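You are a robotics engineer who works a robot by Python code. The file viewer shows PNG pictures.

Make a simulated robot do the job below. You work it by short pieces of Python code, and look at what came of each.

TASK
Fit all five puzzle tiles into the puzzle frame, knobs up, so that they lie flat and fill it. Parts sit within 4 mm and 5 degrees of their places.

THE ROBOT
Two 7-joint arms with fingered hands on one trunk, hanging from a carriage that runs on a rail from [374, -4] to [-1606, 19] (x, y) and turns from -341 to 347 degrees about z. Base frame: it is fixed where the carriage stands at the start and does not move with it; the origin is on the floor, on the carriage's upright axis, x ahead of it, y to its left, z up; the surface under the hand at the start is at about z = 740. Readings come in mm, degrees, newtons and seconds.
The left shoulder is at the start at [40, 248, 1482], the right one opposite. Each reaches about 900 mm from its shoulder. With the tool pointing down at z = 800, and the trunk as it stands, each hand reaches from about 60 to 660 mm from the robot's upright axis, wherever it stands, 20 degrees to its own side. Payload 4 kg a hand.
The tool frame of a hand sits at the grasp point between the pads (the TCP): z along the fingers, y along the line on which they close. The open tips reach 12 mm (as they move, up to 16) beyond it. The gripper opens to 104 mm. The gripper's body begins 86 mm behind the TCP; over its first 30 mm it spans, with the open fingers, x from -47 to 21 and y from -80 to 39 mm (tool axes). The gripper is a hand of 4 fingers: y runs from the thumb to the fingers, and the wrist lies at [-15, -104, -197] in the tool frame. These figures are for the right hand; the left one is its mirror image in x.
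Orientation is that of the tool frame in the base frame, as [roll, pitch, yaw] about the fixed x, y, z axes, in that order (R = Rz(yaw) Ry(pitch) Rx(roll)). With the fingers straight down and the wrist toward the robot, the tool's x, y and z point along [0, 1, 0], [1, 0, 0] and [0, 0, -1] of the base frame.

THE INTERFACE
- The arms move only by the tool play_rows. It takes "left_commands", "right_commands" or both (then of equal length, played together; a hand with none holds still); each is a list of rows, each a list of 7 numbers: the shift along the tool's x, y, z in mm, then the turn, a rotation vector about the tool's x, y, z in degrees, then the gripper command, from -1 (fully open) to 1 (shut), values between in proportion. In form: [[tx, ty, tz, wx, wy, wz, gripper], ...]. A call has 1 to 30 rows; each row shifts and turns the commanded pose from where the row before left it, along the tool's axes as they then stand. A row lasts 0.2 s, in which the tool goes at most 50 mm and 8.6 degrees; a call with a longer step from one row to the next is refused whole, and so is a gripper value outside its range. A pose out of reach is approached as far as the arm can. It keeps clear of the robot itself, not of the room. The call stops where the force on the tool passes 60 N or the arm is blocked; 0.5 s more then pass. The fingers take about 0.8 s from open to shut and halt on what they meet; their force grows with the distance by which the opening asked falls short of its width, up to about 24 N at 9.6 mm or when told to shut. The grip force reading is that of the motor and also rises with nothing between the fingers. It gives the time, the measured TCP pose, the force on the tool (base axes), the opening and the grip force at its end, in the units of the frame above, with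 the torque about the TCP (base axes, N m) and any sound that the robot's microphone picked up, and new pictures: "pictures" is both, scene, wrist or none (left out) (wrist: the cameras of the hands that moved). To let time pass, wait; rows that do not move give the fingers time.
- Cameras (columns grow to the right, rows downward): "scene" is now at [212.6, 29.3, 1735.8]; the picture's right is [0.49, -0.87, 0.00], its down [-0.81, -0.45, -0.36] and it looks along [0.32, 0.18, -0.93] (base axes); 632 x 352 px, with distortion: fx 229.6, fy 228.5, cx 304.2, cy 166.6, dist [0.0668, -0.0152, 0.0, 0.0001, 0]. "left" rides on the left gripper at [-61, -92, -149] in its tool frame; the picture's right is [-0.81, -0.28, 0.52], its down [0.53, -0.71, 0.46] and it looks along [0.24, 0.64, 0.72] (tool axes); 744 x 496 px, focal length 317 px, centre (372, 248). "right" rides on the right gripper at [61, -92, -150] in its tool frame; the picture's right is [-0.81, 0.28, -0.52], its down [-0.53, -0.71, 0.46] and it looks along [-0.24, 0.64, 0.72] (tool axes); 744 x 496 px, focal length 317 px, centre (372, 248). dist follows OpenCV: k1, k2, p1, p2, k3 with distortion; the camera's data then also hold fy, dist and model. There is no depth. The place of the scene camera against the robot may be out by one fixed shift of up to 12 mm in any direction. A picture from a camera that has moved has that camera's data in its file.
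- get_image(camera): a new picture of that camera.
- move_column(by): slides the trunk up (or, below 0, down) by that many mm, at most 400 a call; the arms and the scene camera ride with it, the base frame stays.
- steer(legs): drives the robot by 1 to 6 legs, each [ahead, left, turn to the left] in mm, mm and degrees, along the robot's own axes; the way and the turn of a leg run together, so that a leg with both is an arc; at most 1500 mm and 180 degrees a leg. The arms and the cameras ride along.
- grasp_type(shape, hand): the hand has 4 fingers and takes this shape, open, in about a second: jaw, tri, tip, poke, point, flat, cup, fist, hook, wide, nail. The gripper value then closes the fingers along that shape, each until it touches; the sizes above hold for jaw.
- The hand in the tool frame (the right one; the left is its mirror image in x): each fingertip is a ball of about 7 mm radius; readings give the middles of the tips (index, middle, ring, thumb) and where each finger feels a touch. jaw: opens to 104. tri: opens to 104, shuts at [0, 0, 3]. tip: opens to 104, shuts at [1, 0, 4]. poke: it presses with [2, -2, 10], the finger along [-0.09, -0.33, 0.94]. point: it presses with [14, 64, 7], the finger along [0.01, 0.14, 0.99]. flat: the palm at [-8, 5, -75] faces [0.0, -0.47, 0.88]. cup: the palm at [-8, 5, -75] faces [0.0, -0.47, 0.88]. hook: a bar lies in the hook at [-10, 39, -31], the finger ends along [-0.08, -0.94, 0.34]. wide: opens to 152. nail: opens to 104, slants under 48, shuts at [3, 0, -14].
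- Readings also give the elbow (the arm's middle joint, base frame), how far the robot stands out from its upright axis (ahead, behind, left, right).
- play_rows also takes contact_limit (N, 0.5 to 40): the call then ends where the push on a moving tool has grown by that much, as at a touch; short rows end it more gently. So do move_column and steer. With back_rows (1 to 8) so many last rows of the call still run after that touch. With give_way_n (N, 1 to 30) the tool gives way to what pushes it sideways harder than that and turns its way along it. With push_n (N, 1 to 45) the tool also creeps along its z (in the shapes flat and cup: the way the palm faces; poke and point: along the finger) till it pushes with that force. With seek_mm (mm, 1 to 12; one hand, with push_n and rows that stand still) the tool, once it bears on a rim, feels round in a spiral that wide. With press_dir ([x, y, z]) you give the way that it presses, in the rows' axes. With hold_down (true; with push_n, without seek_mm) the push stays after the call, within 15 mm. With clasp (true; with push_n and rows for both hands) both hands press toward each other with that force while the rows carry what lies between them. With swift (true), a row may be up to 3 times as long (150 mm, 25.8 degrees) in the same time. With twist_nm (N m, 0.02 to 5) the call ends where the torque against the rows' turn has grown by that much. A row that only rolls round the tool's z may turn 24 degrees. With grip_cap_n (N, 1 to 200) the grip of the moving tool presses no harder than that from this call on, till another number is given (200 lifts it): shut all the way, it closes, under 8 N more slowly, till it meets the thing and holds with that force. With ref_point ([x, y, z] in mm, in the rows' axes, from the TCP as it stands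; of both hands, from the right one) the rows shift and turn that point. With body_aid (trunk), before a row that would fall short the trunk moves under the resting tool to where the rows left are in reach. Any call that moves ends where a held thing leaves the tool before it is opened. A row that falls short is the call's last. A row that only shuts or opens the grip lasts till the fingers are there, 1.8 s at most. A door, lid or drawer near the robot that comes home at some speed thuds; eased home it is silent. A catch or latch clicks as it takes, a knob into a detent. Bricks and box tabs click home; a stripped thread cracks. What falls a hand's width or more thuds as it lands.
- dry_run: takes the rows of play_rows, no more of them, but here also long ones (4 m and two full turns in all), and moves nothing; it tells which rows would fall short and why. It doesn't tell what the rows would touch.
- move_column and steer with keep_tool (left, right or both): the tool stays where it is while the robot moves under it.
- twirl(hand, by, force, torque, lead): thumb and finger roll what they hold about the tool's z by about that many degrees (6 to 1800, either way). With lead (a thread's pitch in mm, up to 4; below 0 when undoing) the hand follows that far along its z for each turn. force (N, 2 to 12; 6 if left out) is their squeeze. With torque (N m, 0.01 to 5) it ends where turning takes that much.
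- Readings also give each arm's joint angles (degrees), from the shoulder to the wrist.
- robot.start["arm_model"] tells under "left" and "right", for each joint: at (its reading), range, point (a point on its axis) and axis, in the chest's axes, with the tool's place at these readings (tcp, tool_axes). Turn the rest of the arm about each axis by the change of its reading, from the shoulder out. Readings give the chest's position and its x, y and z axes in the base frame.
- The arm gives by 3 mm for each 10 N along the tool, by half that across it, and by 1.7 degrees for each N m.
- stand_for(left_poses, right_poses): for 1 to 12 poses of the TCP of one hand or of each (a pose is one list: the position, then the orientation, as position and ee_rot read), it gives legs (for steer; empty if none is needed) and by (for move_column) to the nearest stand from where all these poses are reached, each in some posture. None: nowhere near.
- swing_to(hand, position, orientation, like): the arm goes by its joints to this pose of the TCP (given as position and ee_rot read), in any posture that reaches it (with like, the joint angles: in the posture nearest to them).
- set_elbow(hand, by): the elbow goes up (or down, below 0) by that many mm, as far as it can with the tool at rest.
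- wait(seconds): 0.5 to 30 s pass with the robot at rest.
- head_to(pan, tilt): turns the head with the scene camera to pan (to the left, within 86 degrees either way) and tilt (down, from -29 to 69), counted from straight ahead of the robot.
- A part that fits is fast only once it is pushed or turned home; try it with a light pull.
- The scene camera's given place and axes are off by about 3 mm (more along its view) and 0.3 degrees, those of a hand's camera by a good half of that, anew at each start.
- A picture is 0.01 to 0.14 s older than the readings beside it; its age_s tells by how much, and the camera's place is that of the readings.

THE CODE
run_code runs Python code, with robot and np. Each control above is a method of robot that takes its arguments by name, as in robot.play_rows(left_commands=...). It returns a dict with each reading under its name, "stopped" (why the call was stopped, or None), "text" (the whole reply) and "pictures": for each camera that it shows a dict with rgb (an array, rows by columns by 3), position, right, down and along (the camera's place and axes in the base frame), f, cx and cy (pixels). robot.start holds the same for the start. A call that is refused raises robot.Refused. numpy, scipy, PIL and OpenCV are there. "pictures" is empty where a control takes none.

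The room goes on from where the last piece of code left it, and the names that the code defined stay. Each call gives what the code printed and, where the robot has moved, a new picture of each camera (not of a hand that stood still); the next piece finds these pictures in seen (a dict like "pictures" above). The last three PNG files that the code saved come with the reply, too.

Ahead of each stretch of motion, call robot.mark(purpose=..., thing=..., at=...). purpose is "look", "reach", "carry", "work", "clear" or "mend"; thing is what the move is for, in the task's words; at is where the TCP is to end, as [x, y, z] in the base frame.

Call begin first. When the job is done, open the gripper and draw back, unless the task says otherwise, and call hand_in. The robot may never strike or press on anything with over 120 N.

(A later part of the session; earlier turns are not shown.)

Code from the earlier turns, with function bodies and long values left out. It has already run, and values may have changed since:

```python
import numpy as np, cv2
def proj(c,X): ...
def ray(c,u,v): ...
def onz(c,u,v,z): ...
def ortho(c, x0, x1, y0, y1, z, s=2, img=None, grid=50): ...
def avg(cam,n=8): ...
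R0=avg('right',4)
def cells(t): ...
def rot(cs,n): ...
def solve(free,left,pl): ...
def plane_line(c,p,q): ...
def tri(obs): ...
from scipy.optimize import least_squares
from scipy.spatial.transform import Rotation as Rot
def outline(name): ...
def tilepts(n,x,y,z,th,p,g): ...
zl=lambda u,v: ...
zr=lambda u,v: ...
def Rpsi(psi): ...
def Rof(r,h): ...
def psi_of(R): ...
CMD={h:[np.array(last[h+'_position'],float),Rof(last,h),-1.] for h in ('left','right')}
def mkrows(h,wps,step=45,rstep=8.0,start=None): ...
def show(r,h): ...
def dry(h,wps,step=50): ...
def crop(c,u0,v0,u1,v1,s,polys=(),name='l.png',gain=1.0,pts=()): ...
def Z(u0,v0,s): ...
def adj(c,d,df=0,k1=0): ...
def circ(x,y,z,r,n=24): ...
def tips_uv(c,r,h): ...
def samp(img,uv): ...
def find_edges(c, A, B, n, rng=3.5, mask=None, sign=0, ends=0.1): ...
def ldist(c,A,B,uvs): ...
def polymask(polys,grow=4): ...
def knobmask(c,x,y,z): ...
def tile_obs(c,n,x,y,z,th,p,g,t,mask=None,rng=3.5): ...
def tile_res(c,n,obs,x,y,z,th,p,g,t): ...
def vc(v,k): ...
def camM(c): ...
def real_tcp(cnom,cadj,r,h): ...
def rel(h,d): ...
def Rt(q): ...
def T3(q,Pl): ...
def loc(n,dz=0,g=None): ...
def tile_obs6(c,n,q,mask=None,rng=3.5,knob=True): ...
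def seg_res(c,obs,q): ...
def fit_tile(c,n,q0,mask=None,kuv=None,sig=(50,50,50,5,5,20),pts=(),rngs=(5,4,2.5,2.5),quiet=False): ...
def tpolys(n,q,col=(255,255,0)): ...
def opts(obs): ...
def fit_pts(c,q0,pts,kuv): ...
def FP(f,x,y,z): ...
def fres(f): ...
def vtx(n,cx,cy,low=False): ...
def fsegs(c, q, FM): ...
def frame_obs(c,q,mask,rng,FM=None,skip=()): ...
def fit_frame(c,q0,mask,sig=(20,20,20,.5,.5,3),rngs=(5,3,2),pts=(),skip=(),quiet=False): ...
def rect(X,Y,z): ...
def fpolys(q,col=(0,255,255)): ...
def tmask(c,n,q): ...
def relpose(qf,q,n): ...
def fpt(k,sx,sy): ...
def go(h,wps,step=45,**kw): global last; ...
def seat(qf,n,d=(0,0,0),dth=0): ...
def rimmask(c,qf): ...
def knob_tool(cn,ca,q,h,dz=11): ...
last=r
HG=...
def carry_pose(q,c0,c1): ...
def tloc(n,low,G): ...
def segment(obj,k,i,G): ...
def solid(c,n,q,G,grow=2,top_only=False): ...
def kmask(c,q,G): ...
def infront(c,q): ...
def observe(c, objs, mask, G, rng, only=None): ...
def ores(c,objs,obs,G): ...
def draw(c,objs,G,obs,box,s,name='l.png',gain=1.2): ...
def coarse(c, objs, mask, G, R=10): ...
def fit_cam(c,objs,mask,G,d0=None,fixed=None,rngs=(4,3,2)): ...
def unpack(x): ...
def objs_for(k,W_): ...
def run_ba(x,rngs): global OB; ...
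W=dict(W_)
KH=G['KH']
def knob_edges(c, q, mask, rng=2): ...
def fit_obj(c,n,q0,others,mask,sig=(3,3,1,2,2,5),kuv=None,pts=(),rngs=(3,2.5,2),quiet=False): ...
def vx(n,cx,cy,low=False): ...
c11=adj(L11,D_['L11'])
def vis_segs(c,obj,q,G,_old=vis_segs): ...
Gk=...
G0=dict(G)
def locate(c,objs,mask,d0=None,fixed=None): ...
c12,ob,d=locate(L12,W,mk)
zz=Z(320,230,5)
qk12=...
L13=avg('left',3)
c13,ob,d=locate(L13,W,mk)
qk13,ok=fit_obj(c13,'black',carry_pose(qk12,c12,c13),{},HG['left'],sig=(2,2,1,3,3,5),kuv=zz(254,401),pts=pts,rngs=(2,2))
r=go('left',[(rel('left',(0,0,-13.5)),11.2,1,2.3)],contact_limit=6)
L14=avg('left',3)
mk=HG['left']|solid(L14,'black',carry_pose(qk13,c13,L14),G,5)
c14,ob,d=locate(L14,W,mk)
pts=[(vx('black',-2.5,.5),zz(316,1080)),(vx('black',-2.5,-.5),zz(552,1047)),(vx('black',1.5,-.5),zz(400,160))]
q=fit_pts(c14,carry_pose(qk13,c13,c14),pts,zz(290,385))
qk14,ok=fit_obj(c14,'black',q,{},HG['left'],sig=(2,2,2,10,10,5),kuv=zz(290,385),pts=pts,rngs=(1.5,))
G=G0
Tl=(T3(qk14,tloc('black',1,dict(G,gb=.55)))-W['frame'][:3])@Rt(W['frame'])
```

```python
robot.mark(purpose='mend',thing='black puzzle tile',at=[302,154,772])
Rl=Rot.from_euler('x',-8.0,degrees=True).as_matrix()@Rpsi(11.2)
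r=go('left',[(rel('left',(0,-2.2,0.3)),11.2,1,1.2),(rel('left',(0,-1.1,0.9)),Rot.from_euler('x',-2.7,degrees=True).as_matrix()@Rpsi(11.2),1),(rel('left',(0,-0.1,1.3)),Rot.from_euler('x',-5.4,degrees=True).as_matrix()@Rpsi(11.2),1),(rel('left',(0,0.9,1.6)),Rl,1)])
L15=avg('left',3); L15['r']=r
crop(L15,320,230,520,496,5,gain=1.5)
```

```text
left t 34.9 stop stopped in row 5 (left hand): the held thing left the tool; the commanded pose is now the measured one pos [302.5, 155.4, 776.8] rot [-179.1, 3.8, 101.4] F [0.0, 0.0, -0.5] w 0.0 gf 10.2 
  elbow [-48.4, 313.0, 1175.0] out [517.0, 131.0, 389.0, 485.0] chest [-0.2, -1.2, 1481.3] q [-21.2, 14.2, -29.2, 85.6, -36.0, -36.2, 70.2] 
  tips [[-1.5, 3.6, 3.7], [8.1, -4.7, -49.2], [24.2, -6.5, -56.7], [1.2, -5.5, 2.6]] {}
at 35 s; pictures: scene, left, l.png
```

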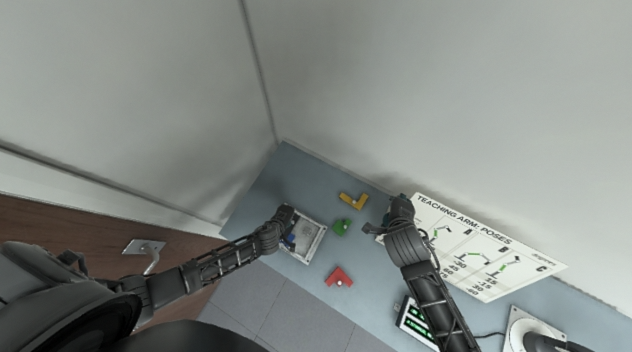

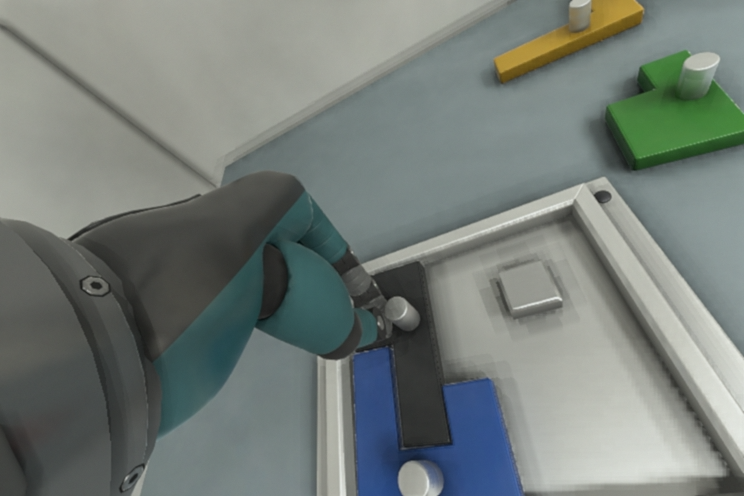

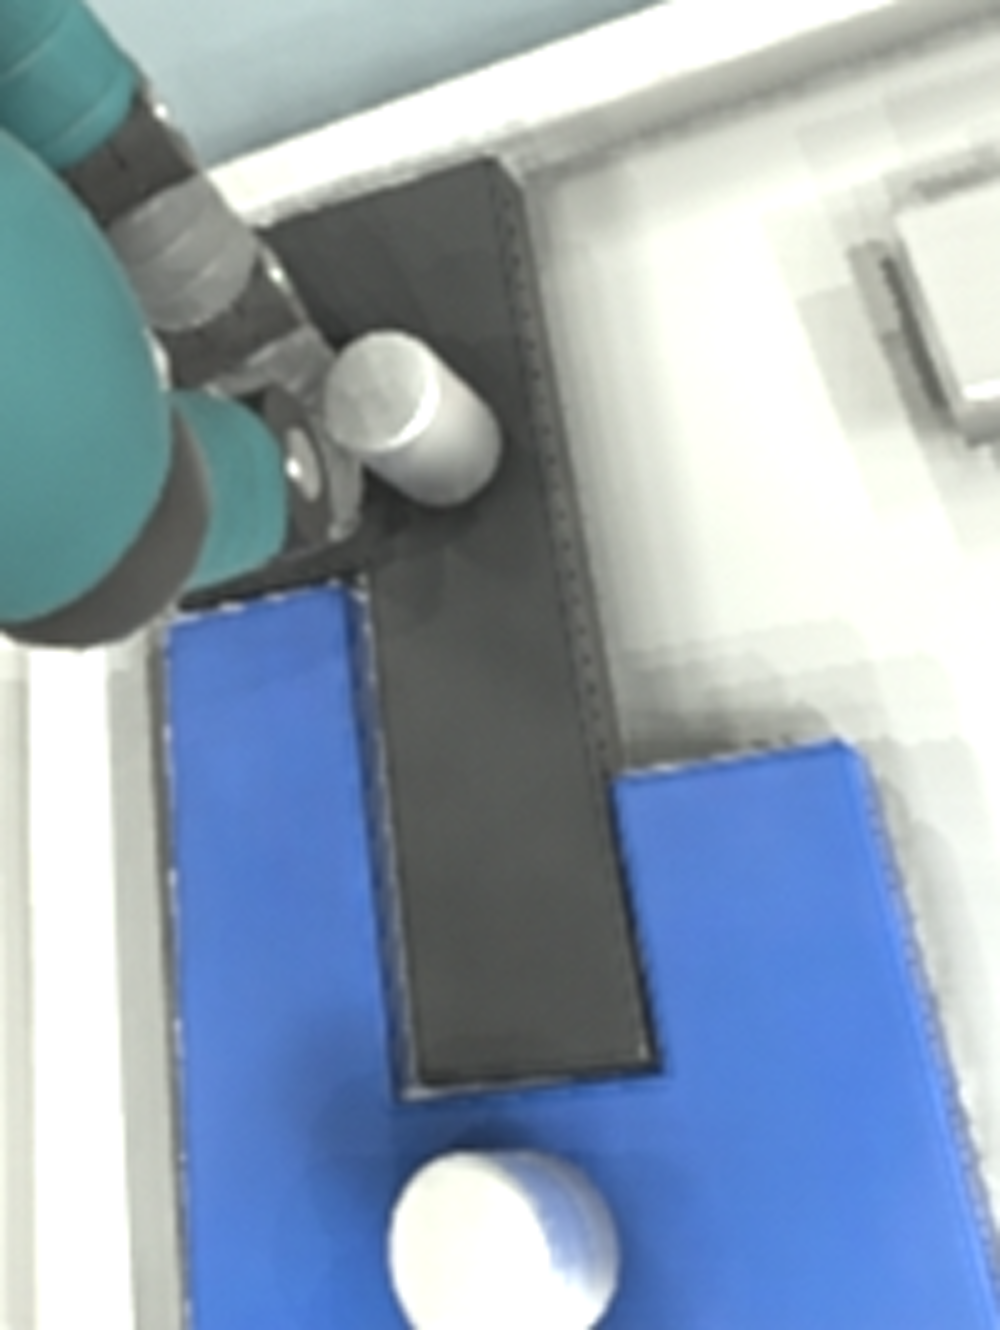

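```python
HC=polymask([[(0,150),(300,165),(348,235),(388,300),(394,338),(375,348),(335,362),(255,335),(150,496),(0,496)]],3)
Wn={k:q for k,q in W.items() if k!='blue'}
mk=HC|polymask([[(345,260),(425,255),(500,375),(530,496),(345,496)]],2)
c15,ob,d=locate(L15,Wn,mk)
qf=W['frame']
qb=seat(qf,'blue',(0,-5,0)); qb[:2]=onz(c15,*zz(477,1245),qb[2]+KH)[:2]
qk=seat(qf,'black',(0,-5,0)); qk[:2]=onz(c15,*zz(379,391),qk[2]+KH)[:2]
qb,o1=fit_obj(c15,'blue',qb,{'frame':qf,'black':qk},HC,sig=(3,3,.3,.3,.3,3),kuv=zz(477,1245))
qk,o2=fit_obj(c15,'black',qk,{'frame':qf,'blue':qb},HC,sig=(3,3,.3,.3,.3,3),kuv=zz(379,391))
relpose(qf,qb,'blue');relpose(qf,qk,'black')
print(knob_tool(L15,c15,qk,'left'), qk[:3]-real_tcp(L15,c15,L15['r'],'left'))
draw(c15,{**Wn,'black':qk,'blue':qb},G,o1+o2+ob,(300,170,744,496),3,gain=1.3)
```

```text
cam [-0.   -1.59  1.1   0.04  0.2  -0.23] med 0.13 n 265
blue [223.89 147.13 761.75   2.33   1.56  -2.43] sd [0.14 0.11 0.32 0.26 0.62 0.29] [('top0', 25, 0.3), ('top1', 9, -1.0), ('top2', 12, 1.7), ('top3', 11, -0.7), ('top6', 17, 0.1)] [-0.   0.5]
black [ 3.0124e+02  1.4417e+02  7.5657e+02 -2.0000e-01  1.9000e-01 -3.0000e+00] sd [0.17 0.14 0.44 0.28 0.37 0.24] [('low0', 25, -0.0), ('top5', 3, 0.2)] [0.2 0.1]
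blue off target (frame axes) [-0.2  -8.1   5.58] yaw,tiltx,tilty [-1.55  2.31  1.59]
black off target (frame axes) [-0.81 -9.91  0.4 ] yaw,tiltx,tilty [-2.15 -0.21  0.19]
[-11.47628015  -3.4713541   20.52309978] [ -1.16115288 -13.40496162 -19.58955613]
at 35 s; pictures: l.png
```

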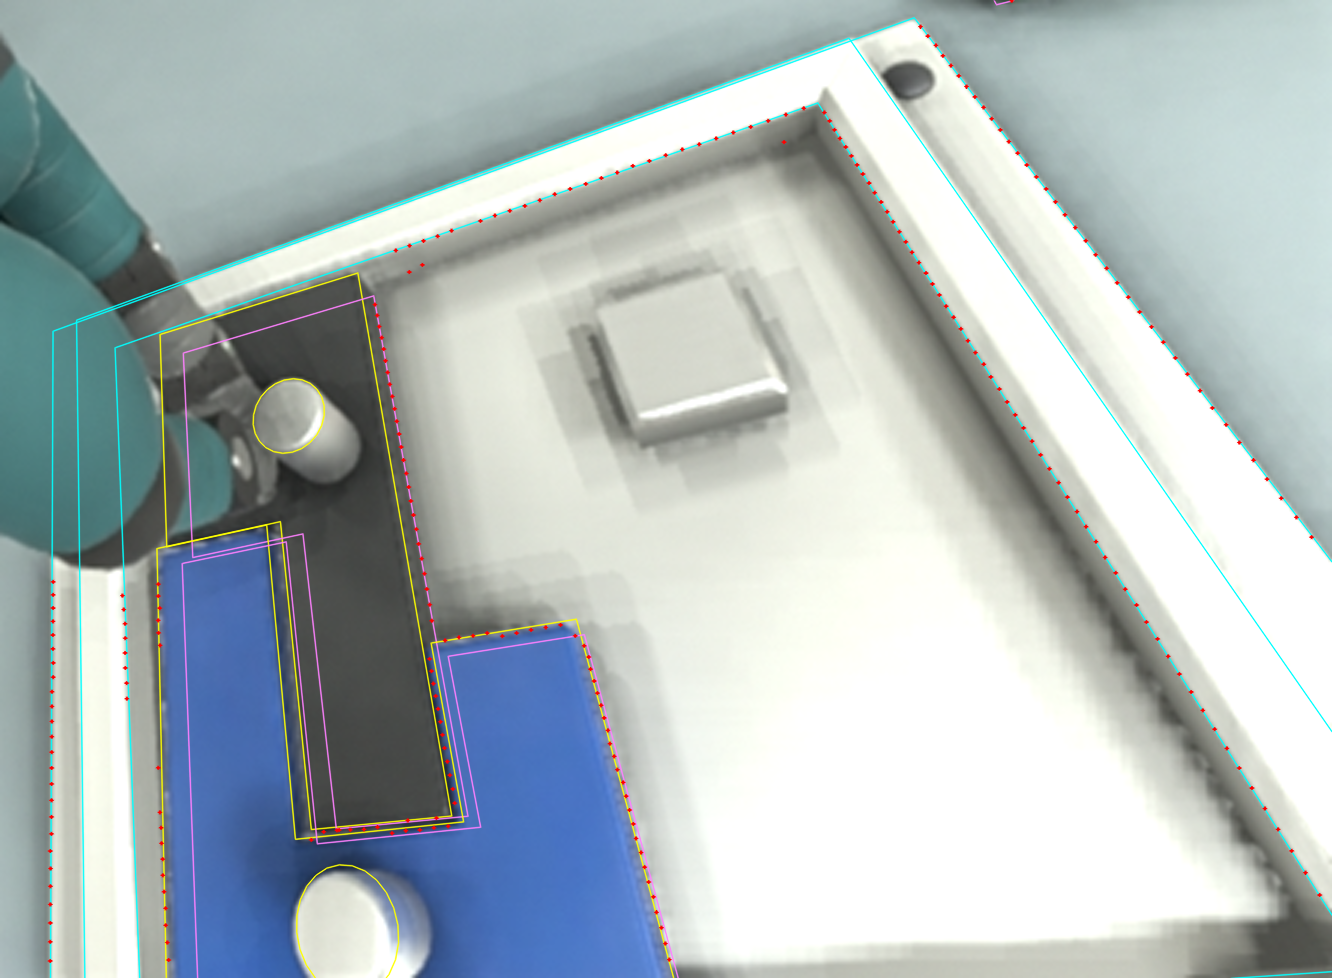

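```python
pts=[(vx('blue',2.5,1.5),zz(164,628)),(vx('blue',2.5,.5),zz(340,582)),(vx('blue',.5,.5),zz(398,1106)),(vx('blue',.5,-.5),zz(664,1075)),(vx('blue',1.5,-.5),zz(613,779)),(vx('blue',1.5,-1.5),zz(843,741))]
q=fit_pts(c15,qb,pts,zz(477,1245))
qb2,o1=fit_obj(c15,'blue',q,{},HC,sig=(3,3,3,5,5,3),kuv=zz(477,1245),pts=pts,rngs=(1.5,1.5))
relpose(qf,qb2,'blue')
Tl=(T3(qb2,tloc('blue',1,dict(G,gb=.55)))-W['frame'][:3])@Rt(W['frame']); print(np.round(Tl,1))
pts=[(vx('black',-2.5,.5),zz(414,1086)),(vx('black',-2.5,-.5),zz(650,1062)),(vx('black',1.5,-.5),zz(494,155)),(vx('black',1.5,-.5,1),zz(520,188))]
q=fit_pts(c15,qk,pts,zz(379,391)); relpose(qf,q,'black'); qk2=q
Tl=(T3(q,tloc('black',1,dict(G,gb=.55)))-W['frame'][:3])@Rt(W['frame']); print(np.round(Tl,1))
crop(L15,330,330,540,496,7,gain=1.6)
S2=avg('scene',6); crop(S2,255,190,335,275,12,name='s.png')
```

```text
pts [223.94 148.85 757.06   2.03   1.08  -2.01] [-0.1 -0.   0.4  1.2 -0.9 -0.8  0.4 -0.8 -0.4  0.2  0.7 -0.3 -0.1  0.6]
blue [223.78 148.64 758.66   3.32   2.15  -1.88] sd [0.08 0.14 0.38 0.19 0.28 0.16] [('top0', 5, 0.1), ('top1', 4, 0.3), ('top2', 11, 0.1), ('top3', 8, -0.0), ('low4', 19, -0.2), ('top6', 18, -0.3)] [-0.  -0.  -0.3 -0.   0.   0.4 -0.5 -0.1  0.  -0.1 -0.1  0.1  0.2 -0. ]
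blue off target (frame axes) [-0.32 -6.59  2.48] yaw,tiltx,tilty [-0.97  3.29  2.21]
[[-65.9  -5.1   0.8]
 [-15.1  -6.   -1.2]
 [-14.6  18.9   0.2]
 [-40.6  19.3   1.3]
 [-40.1  46.4   2.8]
 [ 11.9  45.5   0.7]
 [ 12.4  70.3   2.1]
 [-64.5  71.6   5.2]]
pts [ 3.0099e+02  1.4418e+02  7.5757e+02  5.1000e-01 -2.0000e-01 -3.1400e+00] [ 0.1 -0.2  0.   0.2  0.  -0.5 -0.1  0.5 -0.1  0. ]
black off target (frame axes) [-1.07 -9.9   1.4 ] yaw,tiltx,tilty [-2.29  0.51 -0.19]
[[-39.9  19.3   1.1]
 [ 62.9  15.2   1.4]
 [ 64.9  66.1   1.9]
 [ 14.1  68.1   1.7]
 [ 13.   42.1   1.5]
 [-38.9  44.2   1.3]]
at 35 s; pictures: l.png, s.png
```

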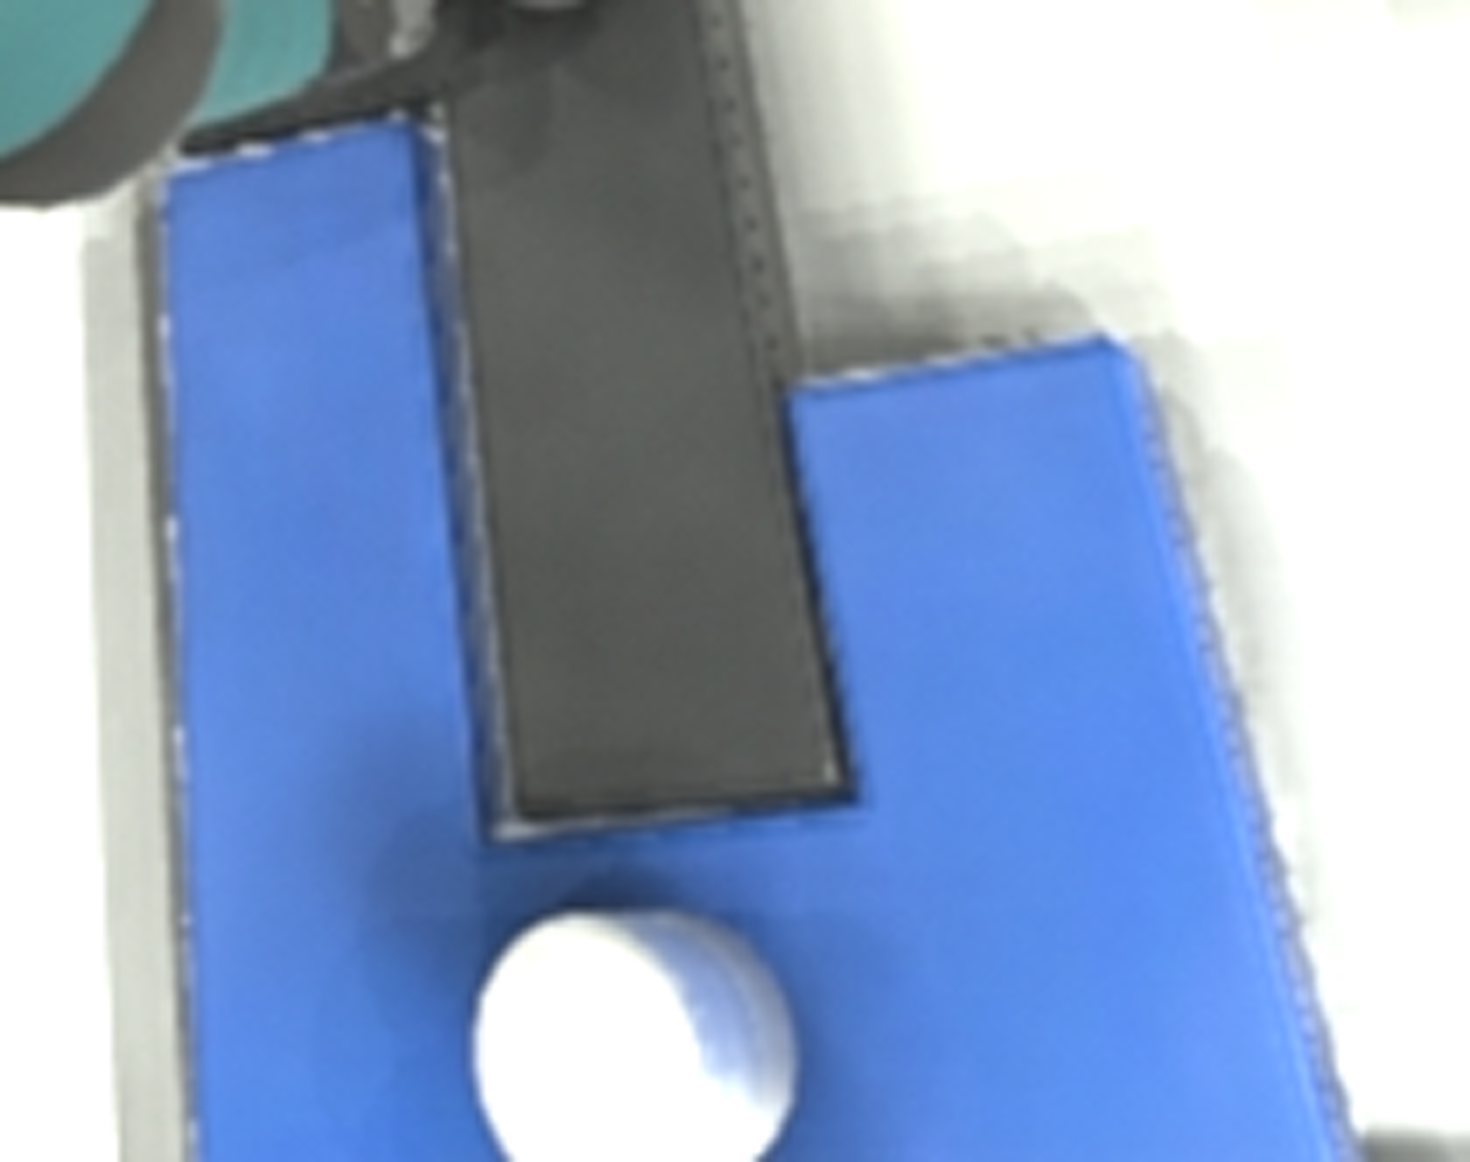

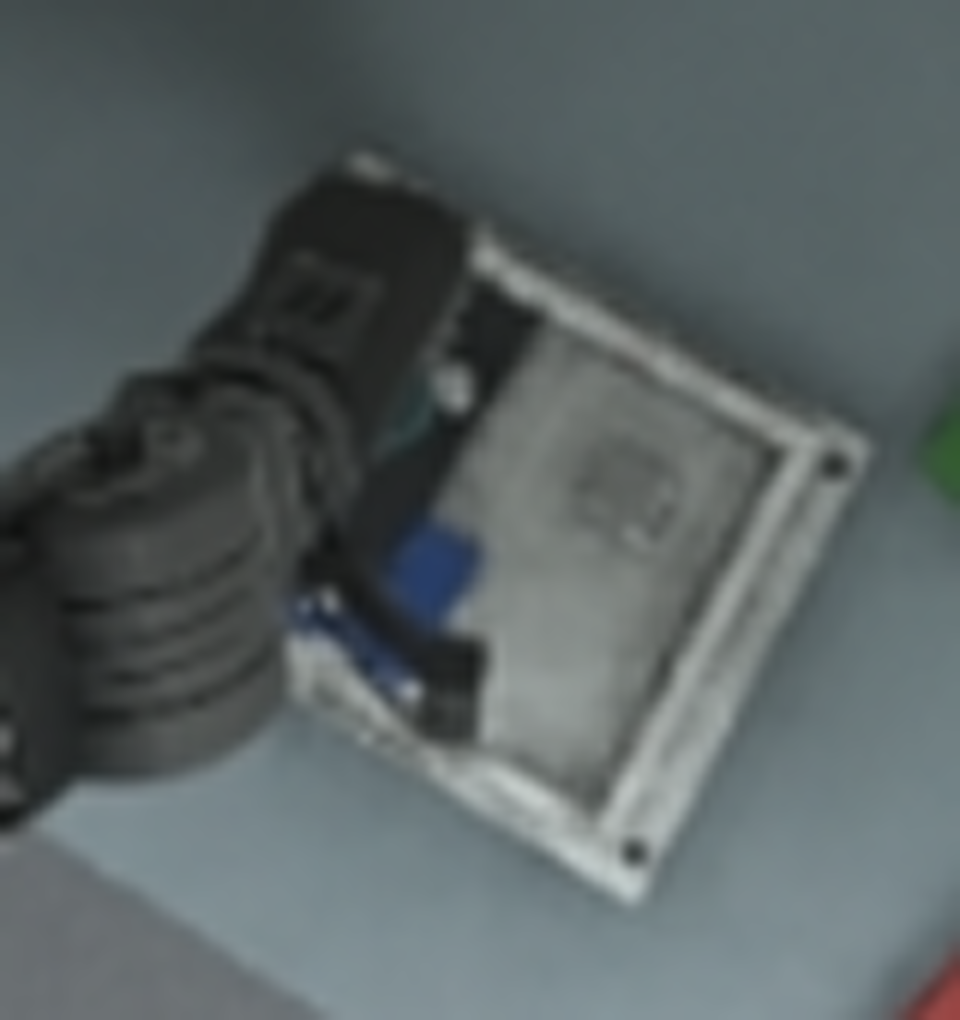

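```python
robot.mark(purpose='mend',thing='black puzzle tile',at=[302,140,772])
r=go('left',[(rel('left',(0,1.5,10)),11.2,1,11),(rel('left',(0,-3,19)),11.2,1,11),(rel('left',(0,-24,19)),11.2,1,21),(rel('left',(-0.3,-31,11)),11.2,1,11),(rel('left',(-0.3,-31,-4.5)),11.2,1,8)])
r=go('left',[(rel('left',(0,17,0)),11.2,1,2.2)],contact_limit=3.5)
L16=avg('left',3); L16['r']=r
crop(L16,260,200,520,496,4,gain=1.5)
```

```text
left t 36.6 stop None pos [303.7, 125.2, 773.1] rot [180.0, 0.5, 101.4] F [-0.1, -0.3, 0.8] w 0.0 gf 9.8 
  elbow [-34.4, 301.5, 1165.8] out [517.0, 113.0, 378.0, 485.0] chest [-0.2, -1.2, 1481.5] q [-17.4, 12.5, -36.0, 82.2, -42.5, -42.7, 76.7] 
  tips [[-8.4, 1.7, 4.1], [8.2, -3.4, -56.9], [25.5, -6.3, -63.6], [1.5, -2.6, 2.9]] {}
left t 39.1 stop stopped in row 8 (left hand): the force on the tool changed by as much as was asked; the commanded pose now lies on the row's line, as far along as the tool got pos [300.4, 137.4, 771.6] rot [-179.9, 0.6, 101.4] F [-0.4, -1.9, 0.1] w 0.0 gf 10.1 
  elbow [-35.6, 308.0, 1170.0] out [517.0, 117.0, 386.0, 486.0] chest [-0.3, -1.6, 1481.5] q [-18.1, 13.9, -35.3, 83.0, -41.6, -41.7, 76.5] 
  tips [[-2.2, -0.9, 2.7], [8.3, -2.8, -58.1], [24.7, -4.6, -65.6], [5.5, -6.0, 3.6]] {}
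at 40 s; pictures: scene, left, l.png
```

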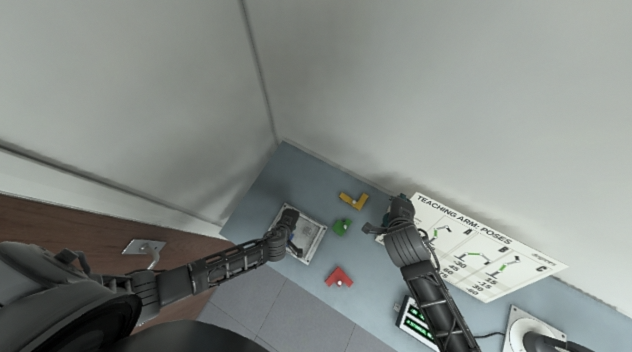

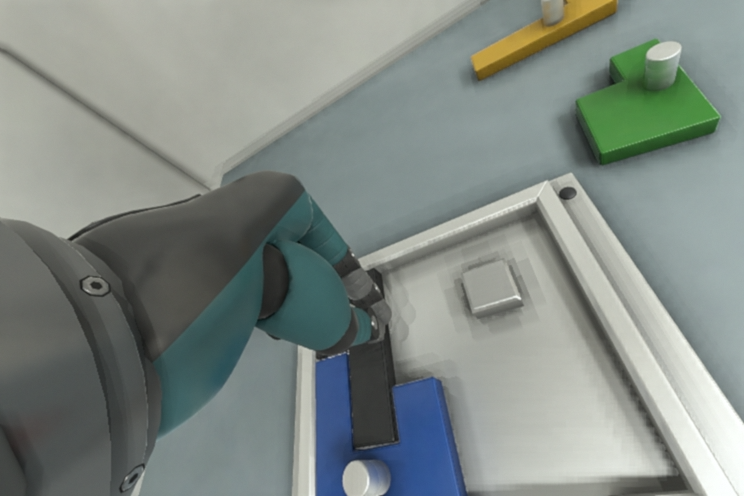

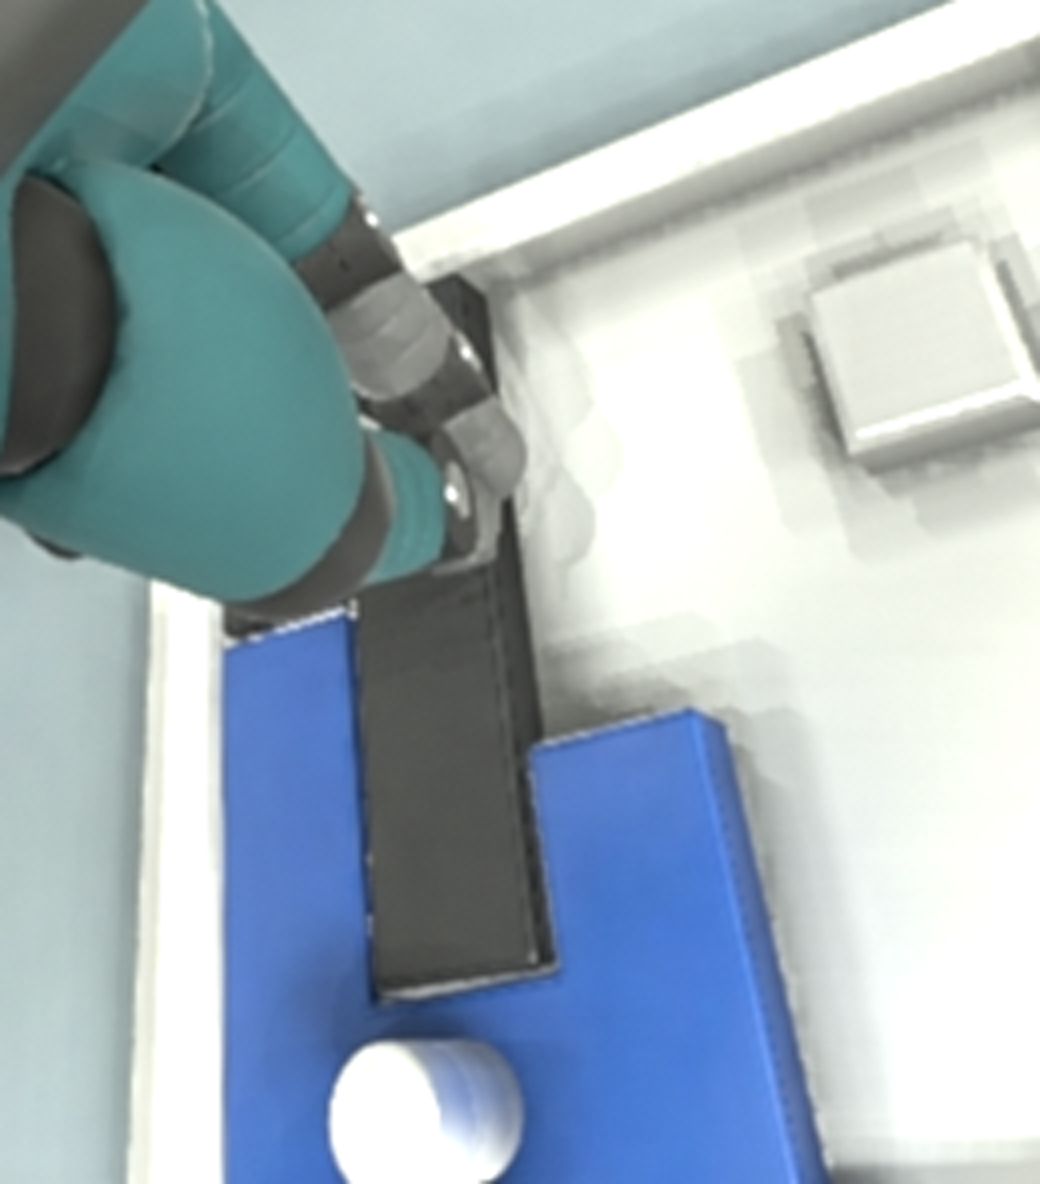

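```python
zz=Z(260,200,4)
HC=polymask([[(0,150),(300,165),(348,235),(393,305),(392,320),(384,343),(335,360),(255,335),(150,496),(0,496)]],3)
mk=HC|polymask([[(315,260),(385,265),(445,375),(470,496),(315,496)]],2)
c16,ob,d=locate(L16,Wn,mk)
pts=[(vx('blue',2.5,1.5),zz(224,648)),(vx('blue',2.5,.5),zz(348,612)),(vx('blue',.5,.5),zz(371,1005)),(vx('blue',.5,-.5),zz(560,972)),(vx('blue',1.5,-.5),zz(531,746)),(vx('blue',1.5,-1.5),zz(696,709)),(vx('blue',1.5,-1.5,1),zz(726,728))]
qb,o1=fit_obj(c16,'blue',seat(qf,'blue'),{'frame':qf},HC,sig=(3,3,3,3,3,3),kuv=zz(385,1116),pts=pts,rngs=(1.5,1.5))
relpose(qf,qb,'blue')
pts=[(vx('black',-2.5,.5),zz(376,994)),(vx('black',-2.5,-.5),zz(540,966)),(vx('black',1.5,-.5),zz(458,273)),(vx('black',1.5,-.5,1),zz(486,297))]
G=Gk; qk,o2=fit_obj(c16,'black',seat(qf,'black'),{'blue':qb},HC,sig=(3,3,3,3,3,3),pts=pts,rngs=(1.5,1.5)); G=G0
relpose(qf,qk,'black')
draw(c16,{**Wn,'black':qk,'blue':qb},G,o1+o2+ob,(280,230,520,496),5,gain=1.3)
```

```text
cam [-0.37 -0.95  0.97  0.19  0.07 -0.04] med 0.12 n 318
blue [2.2435e+02 1.5473e+02 7.5727e+02 5.6000e-01 4.3000e-01 1.9000e-01] sd [0.09 0.2  0.55 0.49 0.32 0.18] [('low0', 23, 0.1), ('top1', 3, 0.0), ('top3', 7, -0.0)] [ 0.  -0.  -0.   0.1  0.  -0.1  0.1  0.1  0.1  0.   0.   0.2  0.1 -0.1
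 -0.1 -0.3]
blue off target (frame axes) [ 0.15 -0.49  1.09] yaw,tiltx,tilty [1.04 0.56 0.44]
black [ 3.0131e+02  1.5417e+02  7.5857e+02  6.0000e-01  4.8000e-01 -5.3000e-01] sd [0.16 0.5  0.94 1.43 0.84 0.51] [('low0', 9, 0.1), ('top4', 3, 0.8), ('top5', 8, 0.0)] [-0.1  0.1  0.1  0.2 -0.  -0.2  0.1  0.1]
black off target (frame axes) [-0.89  0.09  2.39] yaw,tiltx,tilty [0.32 0.59 0.49]
at 40 s; pictures: l.png
```

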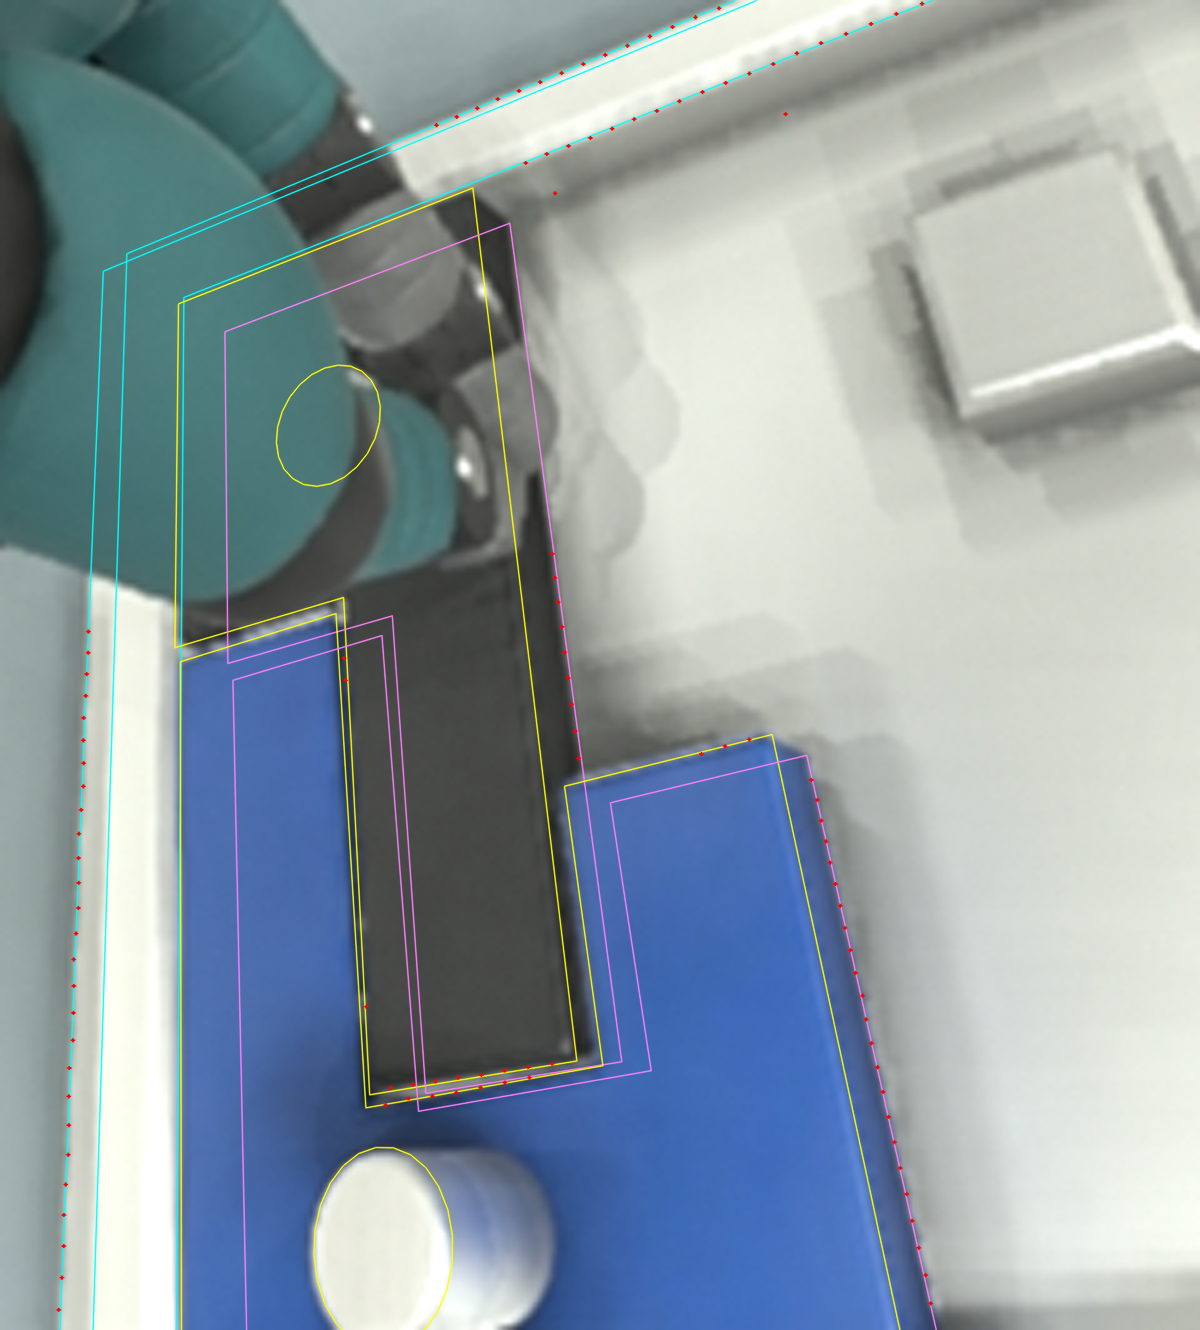

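```python
AM=robot.start['arm_model']
def fk(h,q,chest=(0,-1.2,1482)):
    m=AM[h]; R_=np.eye(3); t=np.zeros(3); pts=[]; axs=[]
    for p,a_,q0,qi in zip(m['point'],m['axis'],m['at'],q):
        p=R_@np.array(p)+t; a_=R_@np.array(a_); pts.append(p+chest); axs.append(a_)
        Rj=Rot.from_rotvec(a_*np.radians(qi-q0)).as_matrix(); R_=Rj@R_; t=Rj@(t-p)+p
    return R_@np.array(m['tcp'])+t+chest, R_@np.array(m['tool_axes']).T, np.array(pts), np.array(axs)
def sim(h,q,p1,R1,chest=(0,-1.2,1482),n=20):
    q=np.array(q,float); p0,R0_,_,_=fk(h,q,chest); rv=Rot.from_matrix(R0_.T@R1).as_rotvec(); el=[]
    for i in range(1,n+1):
        pt=p0+(np.array(p1)-p0)*i/n; Rt_=R0_@Rot.from_rotvec(rv*i/n).as_matrix()
        for _ in range(3):
            p,R_,P_,A_=fk(h,q,chest); J=np.vstack([np.cross(A_,p-P_).T,A_.T*300])
            e=np.r_[pt-p,300*Rot.from_matrix(Rt_@R_.T).as_rotvec()]; q+=np.degrees(np.linalg.pinv(J)@e)
        el.append(P_[3])
    return q,np.array(el)
q,el=sim('left',[2.7,11.5,-11.2,58.7,7.7,-23.1,8.6],(228,145,808),Rpsi(-38)); print(np.round(q),np.round(el[-1]))
q,el=sim('left',[0.8,12.0,-27.6,64.6,16.3,-23.4,-5.1],(300,153,797),Rpsi(13)); print(np.round(q),np.round(el[-1]))
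def cam_at(h,p,R_):
    c=L16 if h=='left' else R0; r_=L16['r'] if h=='left' else robot.start
    M=R_@Rof(r_,h).T; d=dict(f=317.,cx=372.,cy=248.); d['position']=np.array(p)+M@(c['position']-np.array(r_[h+'_position']))
    for k in ('right','down','along'): d[k]=M@c[k]
    return d
for p,psi,roll in (((270,290,850),-25,0),((270,270,850),-10,0),((270,240,860),0,-20),((280,250,850),-5,-15),((300,260,850),-5,-20),((290,270,850),-10,-10)):
    R_=Rot.from_euler('x',roll,degrees=True).as_matrix()@Rpsi(psi)
    q,el=sim('left',last['left_joint angles'],p,R_); c=cam_at('left',p,R_)
    print(p,psi,roll,'q',np.round(q),'elbow',np.round(el[-1]),'wrist',np.round(fk('left',q)[2][5]),'cam',np.round(c['position']),np.round(proj(c,T3(qf,rect(66,79,11)))).tolist())
```

```text
[-29.  28. -30.  98.  11. -22.  -4.] [ -78.  386. 1212.]
[-30. -22.   5.  90. -32. -22.  18.] [ -87.  129. 1206.]
(270, 290, 850) -25 0 q [-20.  59. -43. 103. -14. -18.  58.] elbow [-1.000e+00  5.140e+02  1.299e+03] wrist [ 182.  348. 1047.] cam [ 161.  273. 1000.] [[542.0, 94.0], [443.0, 218.0], [585.0, 291.0], [722.0, 114.0]]
(270, 270, 850) -10 0 q [-27.  49. -34. 106. -20. -30.  65.] elbow [ -39.  481. 1269.] wrist [ 170.  303. 1047.] cam [ 169.  226. 1000.] [[607.0, 110.0], [458.0, 230.0], [579.0, 352.0], [816.0, 186.0]]
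(270, 240, 860) 0 -20 q [-30.  48. -30. 104. -14. -16.  78.] elbow [ -49.  480. 1272.] wrist [ 166.  322. 1040.] cam [ 178.  234. 1022.] [[573.0, 226.0], [421.0, 279.0], [488.0, 425.0], [696.0, 350.0]]
(280, 250, 850) -5 -15 q [-26.  49. -34. 102. -14. -17.  73.] elbow [ -34.  482. 1269.] wrist [ 177.  324. 1034.] cam [ 183.  238. 1009.] [[588.0, 198.0], [436.0, 273.0], [529.0, 419.0], [746.0, 313.0]]
(300, 260, 850) -5 -20 q [-21.  52. -36.  98.  -9. -10.  75.] elbow [ -14.  491. 1272.] wrist [ 197.  350. 1027.] cam [ 203.  261. 1009.] [[602.0, 224.0], [449.0, 292.0], [552.0, 453.0], [765.0, 349.0]]
(290, 270, 850) -10 -10 q [-23.  52. -36. 101. -13. -18.  69.] elbow [ -18.  493. 1277.] wrist [ 190.  337. 1039.] cam [ 189.  252. 1005.] [[607.0, 166.0], [460.0, 262.0], [584.0, 399.0], [799.0, 261.0]]
at 40 s; pictures: none, as the robot has not moved
```

```python
def ik(h,q,p1,R1,ely,chest=(0,-1.2,1482)):
    def f(q):
        p,R_,P_,_=fk(h,q,chest); return np.r_[p-p1,300*Rot.from_matrix(R1@R_.T).as_rotvec(),(P_[3][1]-ely)*.1]
    return least_squares(f,q).x
qa,el=sim('left',last['left_joint angles'],(300,138,835),Rpsi(11.2)); print(np.round(qa),np.round(el[-1]))
for p,psi,roll in (((280,250,910),-5,-15),((290,260,910),-10,-12),((300,270,910),-15,-10)):
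    R_=Rot.from_euler('x',roll,degrees=True).as_matrix()@Rpsi(psi)
    qb_=ik('left',qa,np.array(p),R_,290); c=cam_at('left',np.array(p)-[0,0,60],R_)
    print(p,np.round(qb_),'cam',np.round(c['position']),np.round(proj(c,T3(qf,rect(66,79,11)))).tolist())
    for t in (0,.25,.5,.75,1):
        P_,_,J,_=fk('left',qa+(qb_-qa)*t); print('  ',np.round(P_),'elbow',np.round(J[3]),'wrist',np.round(J[5]))
for nm,w in (('yellow',[((500,-40,860),-10),((500,-40,764),-10),((302,50,790),85)]),('red',[((197,-115,820),-25),((197,-115,764),-25),((302,102,790),81)]),('green',[((389,-50,820),75),((389,-50,764),75),((223,77,790),-6)])):
    if nm=='yellow': q=np.array(last['right_joint angles'])
    for p,psi in w:
        q,el=sim('right',q,p,Rpsi(psi),chest=(0,-1.2,1422)); print(nm,p,psi,np.round(q),np.round(el[-1]))
```

```text
[-22.  18. -35.  98. -36. -50.  69.] [ -55.  332. 1182.]
(280, 250, 910) [-41.   7.   8. 114.  40. -40. -21.] cam [ 183.  238. 1009.] [[588.0, 198.0], [436.0, 273.0], [529.0, 419.0], [746.0, 313.0]]
   [300. 138. 835.] elbow [ -55.  332. 1182.] wrist [ 195.  132. 1032.]
   [284. 153. 838.] elbow [ -79.  321. 1188.] wrist [ 208.  170. 1047.]
   [277. 172. 853.] elbow [-102.  310. 1196.] wrist [ 210.  217. 1061.]
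   [277. 203. 877.] elbow [-126.  300. 1207.] wrist [ 200.  270. 1076.]
   [280. 250. 910.] elbow [-150.  290. 1221.] wrist [ 177.  324. 1094.]
(290, 260, 910) [-39.   7.  10. 113.  41. -43. -28.] cam [ 189.  248. 1006.] [[594.0, 181.0], [449.0, 272.0], [566.0, 412.0], [774.0, 279.0]]
   [300. 138. 835.] elbow [ -55.  332. 1182.] wrist [ 195.  132. 1032.]
   [288. 158. 838.] elbow [ -76.  321. 1186.] wrist [ 213.  172. 1048.]
   [283. 180. 852.] elbow [ -97.  310. 1193.] wrist [ 219.  221. 1062.]
   [285. 212. 876.] elbow [-118.  300. 1202.] wrist [ 211.  277. 1077.]
   [290. 260. 910.] elbow [-140.  290. 1214.] wrist [ 190.  333. 1096.]
(300, 270, 910) [-37.   7.  12. 112.  43. -46. -36.] cam [ 195.  261. 1004.] [[595.0, 165.0], [460.0, 269.0], [601.0, 399.0], [791.0, 245.0]]
   [300. 138. 835.] elbow [ -55.  332. 1182.] wrist [ 195.  132. 1032.]
   [291. 164. 837.] elbow [ -72.  321. 1185.] wrist [ 218.  175. 1048.]
   [288. 189. 851.] elbow [ -90.  310. 1190.] wrist [ 228.  227. 1063.]
   [293. 222. 875.] elbow [-109.  300. 1197.] wrist [ 223.  286. 1078.]
   [300. 270. 910.] elbow [-128.  290. 1206.] wrist [ 203.  345. 1097.]
yellow (500, -40, 860) -10 [ 16.  10. -51.  82. -14. -67.  66.] [ 150. -284. 1117.]
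yellow (500, -40, 764) -10 [ 18.   4. -53.  59. -20. -51.  74.] [ 160. -248. 1119.]
yellow (302, 50, 790) 85 [  46.   21. -109.   83.   46.  -20.   -2.] [ 257. -336. 1195.]
red (197, -115, 820) -25 [-27.  25. -51. 110. -46. -73.  93.] [ -82. -363. 1142.]
red (197, -115, 764) -25 [-24.  22. -51.  97. -47. -67.  99.] [ -69. -346. 1131.]
red (302, 102, 790) 81 [  40.   14. -103.   78.   39.  -25.    4.] [ 243. -299. 1172.]
green (389, -50, 820) 75 [  56.   32. -112.   87.   62.  -15.   -8.] [ 272. -399. 1249.]
green (389, -50, 764) 75 [  57.   23. -125.   74.   78.   -3.  -17.] [ 290. -353. 1240.]
green (223, 77, 790) -6 [-24.  -6. -48.  83. -61. -57.  75.] [ -74. -191. 1122.]
at 40 s; pictures: none, as the robot has not moved
```

```python
robot.mark(purpose='clear',thing='black puzzle tile',at=[283,250,910])
Rp=Rot.from_euler('x',-17,degrees=True).as_matrix()@Rpsi(-7); pp_=np.array([283.,250,910])
like=ik('left',qa,pp_,Rp,290)
r=go('left',[(rel('left',(0,-4,5)),11.2,1,8),(rel('left',(0,-5,28)),11.2,0.8,25),(rel('left',(0,-2,64)),11.2,0.0,40)])
r=robot.swing_to(hand='left',position=pp_.tolist(),orientation=Rot.from_matrix(Rp).as_euler('xyz',degrees=True).tolist(),like=like.tolist()); last=r; show(r,'left')
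CMD['left']=[pp_,Rp,0.]
L17=avg('left',3); L17['r']=r
```

```text
left t 41.7 stop None pos [302.3, 139.7, 834.6] rot [180.0, 0.6, 101.4] F [0.0, -0.1, 0.2] w 38.7 gf 0.1 
  elbow [-55.3, 332.5, 1181.0] out [517.0, 135.0, 407.0, 486.0] chest [-0.2, -1.3, 1481.5] q [-22.5, 17.8, -34.4, 98.2, -35.2, -49.4, 68.6] 
  tips [[0.0, 30.5, 4.2], [8.1, -4.2, -49.0], [24.9, -6.7, -55.4], [-0.3, -32.2, 3.0]] {}
left t 44.4 stop None pos [283.8, 250.6, 910.3] rot [177.7, 16.6, 82.5] F [0.1, 0.1, -0.2] w 51.7 gf 0.1 
  elbow [-146.9, 303.8, 1221.0] out [517.0, 210.0, 395.0, 486.0] chest [-0.2, 0.4, 1481.2] q [-40.8, 9.0, 8.4, 113.2, 45.4, -40.4, -24.6] 
  tips [[0.2, 33.7, 3.6], [8.2, -4.2, -46.6], [25.1, -7.6, -55.4], [-0.3, -34.2, 2.9]] {}
at 44 s; pictures: scene, left
```

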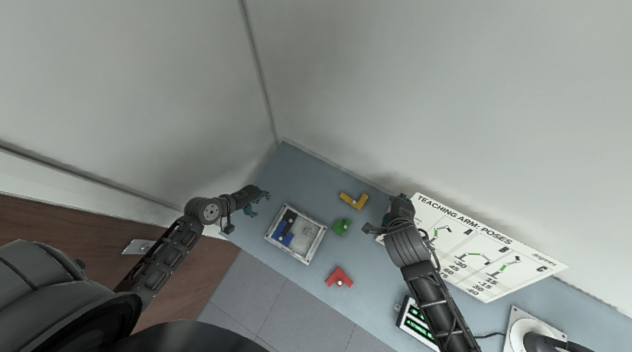

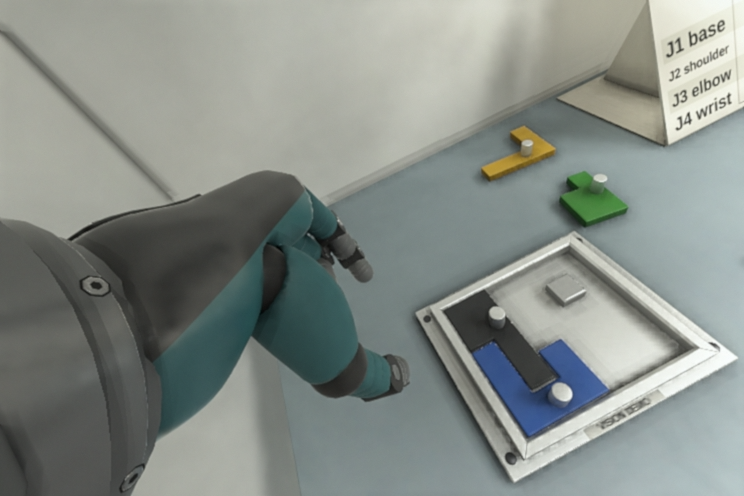

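```python
HP=polymask([[(0,150),(300,165),(345,220),(376,275),(365,285),(362,345),(410,355),(412,385),(365,405),(255,340),(150,496),(0,496)]],3)
W['blue']=seat(qf,'blue'); W['black']=seat(qf,'black',(0,.8,0))
c17,ob,d=locate(L17,W,HP,fixed=['frame','green','yellow'])
draw(c17,W,G,ob,(405,220,744,496),4,name='r.png')
crop(L17,430,275,630,455,8,gain=1.3)
```

```text
cam [-1.49 -0.19  1.34  0.01 -0.08 -0.02] med 0.14 n 285
at 44 s; pictures: r.png, l.png
```

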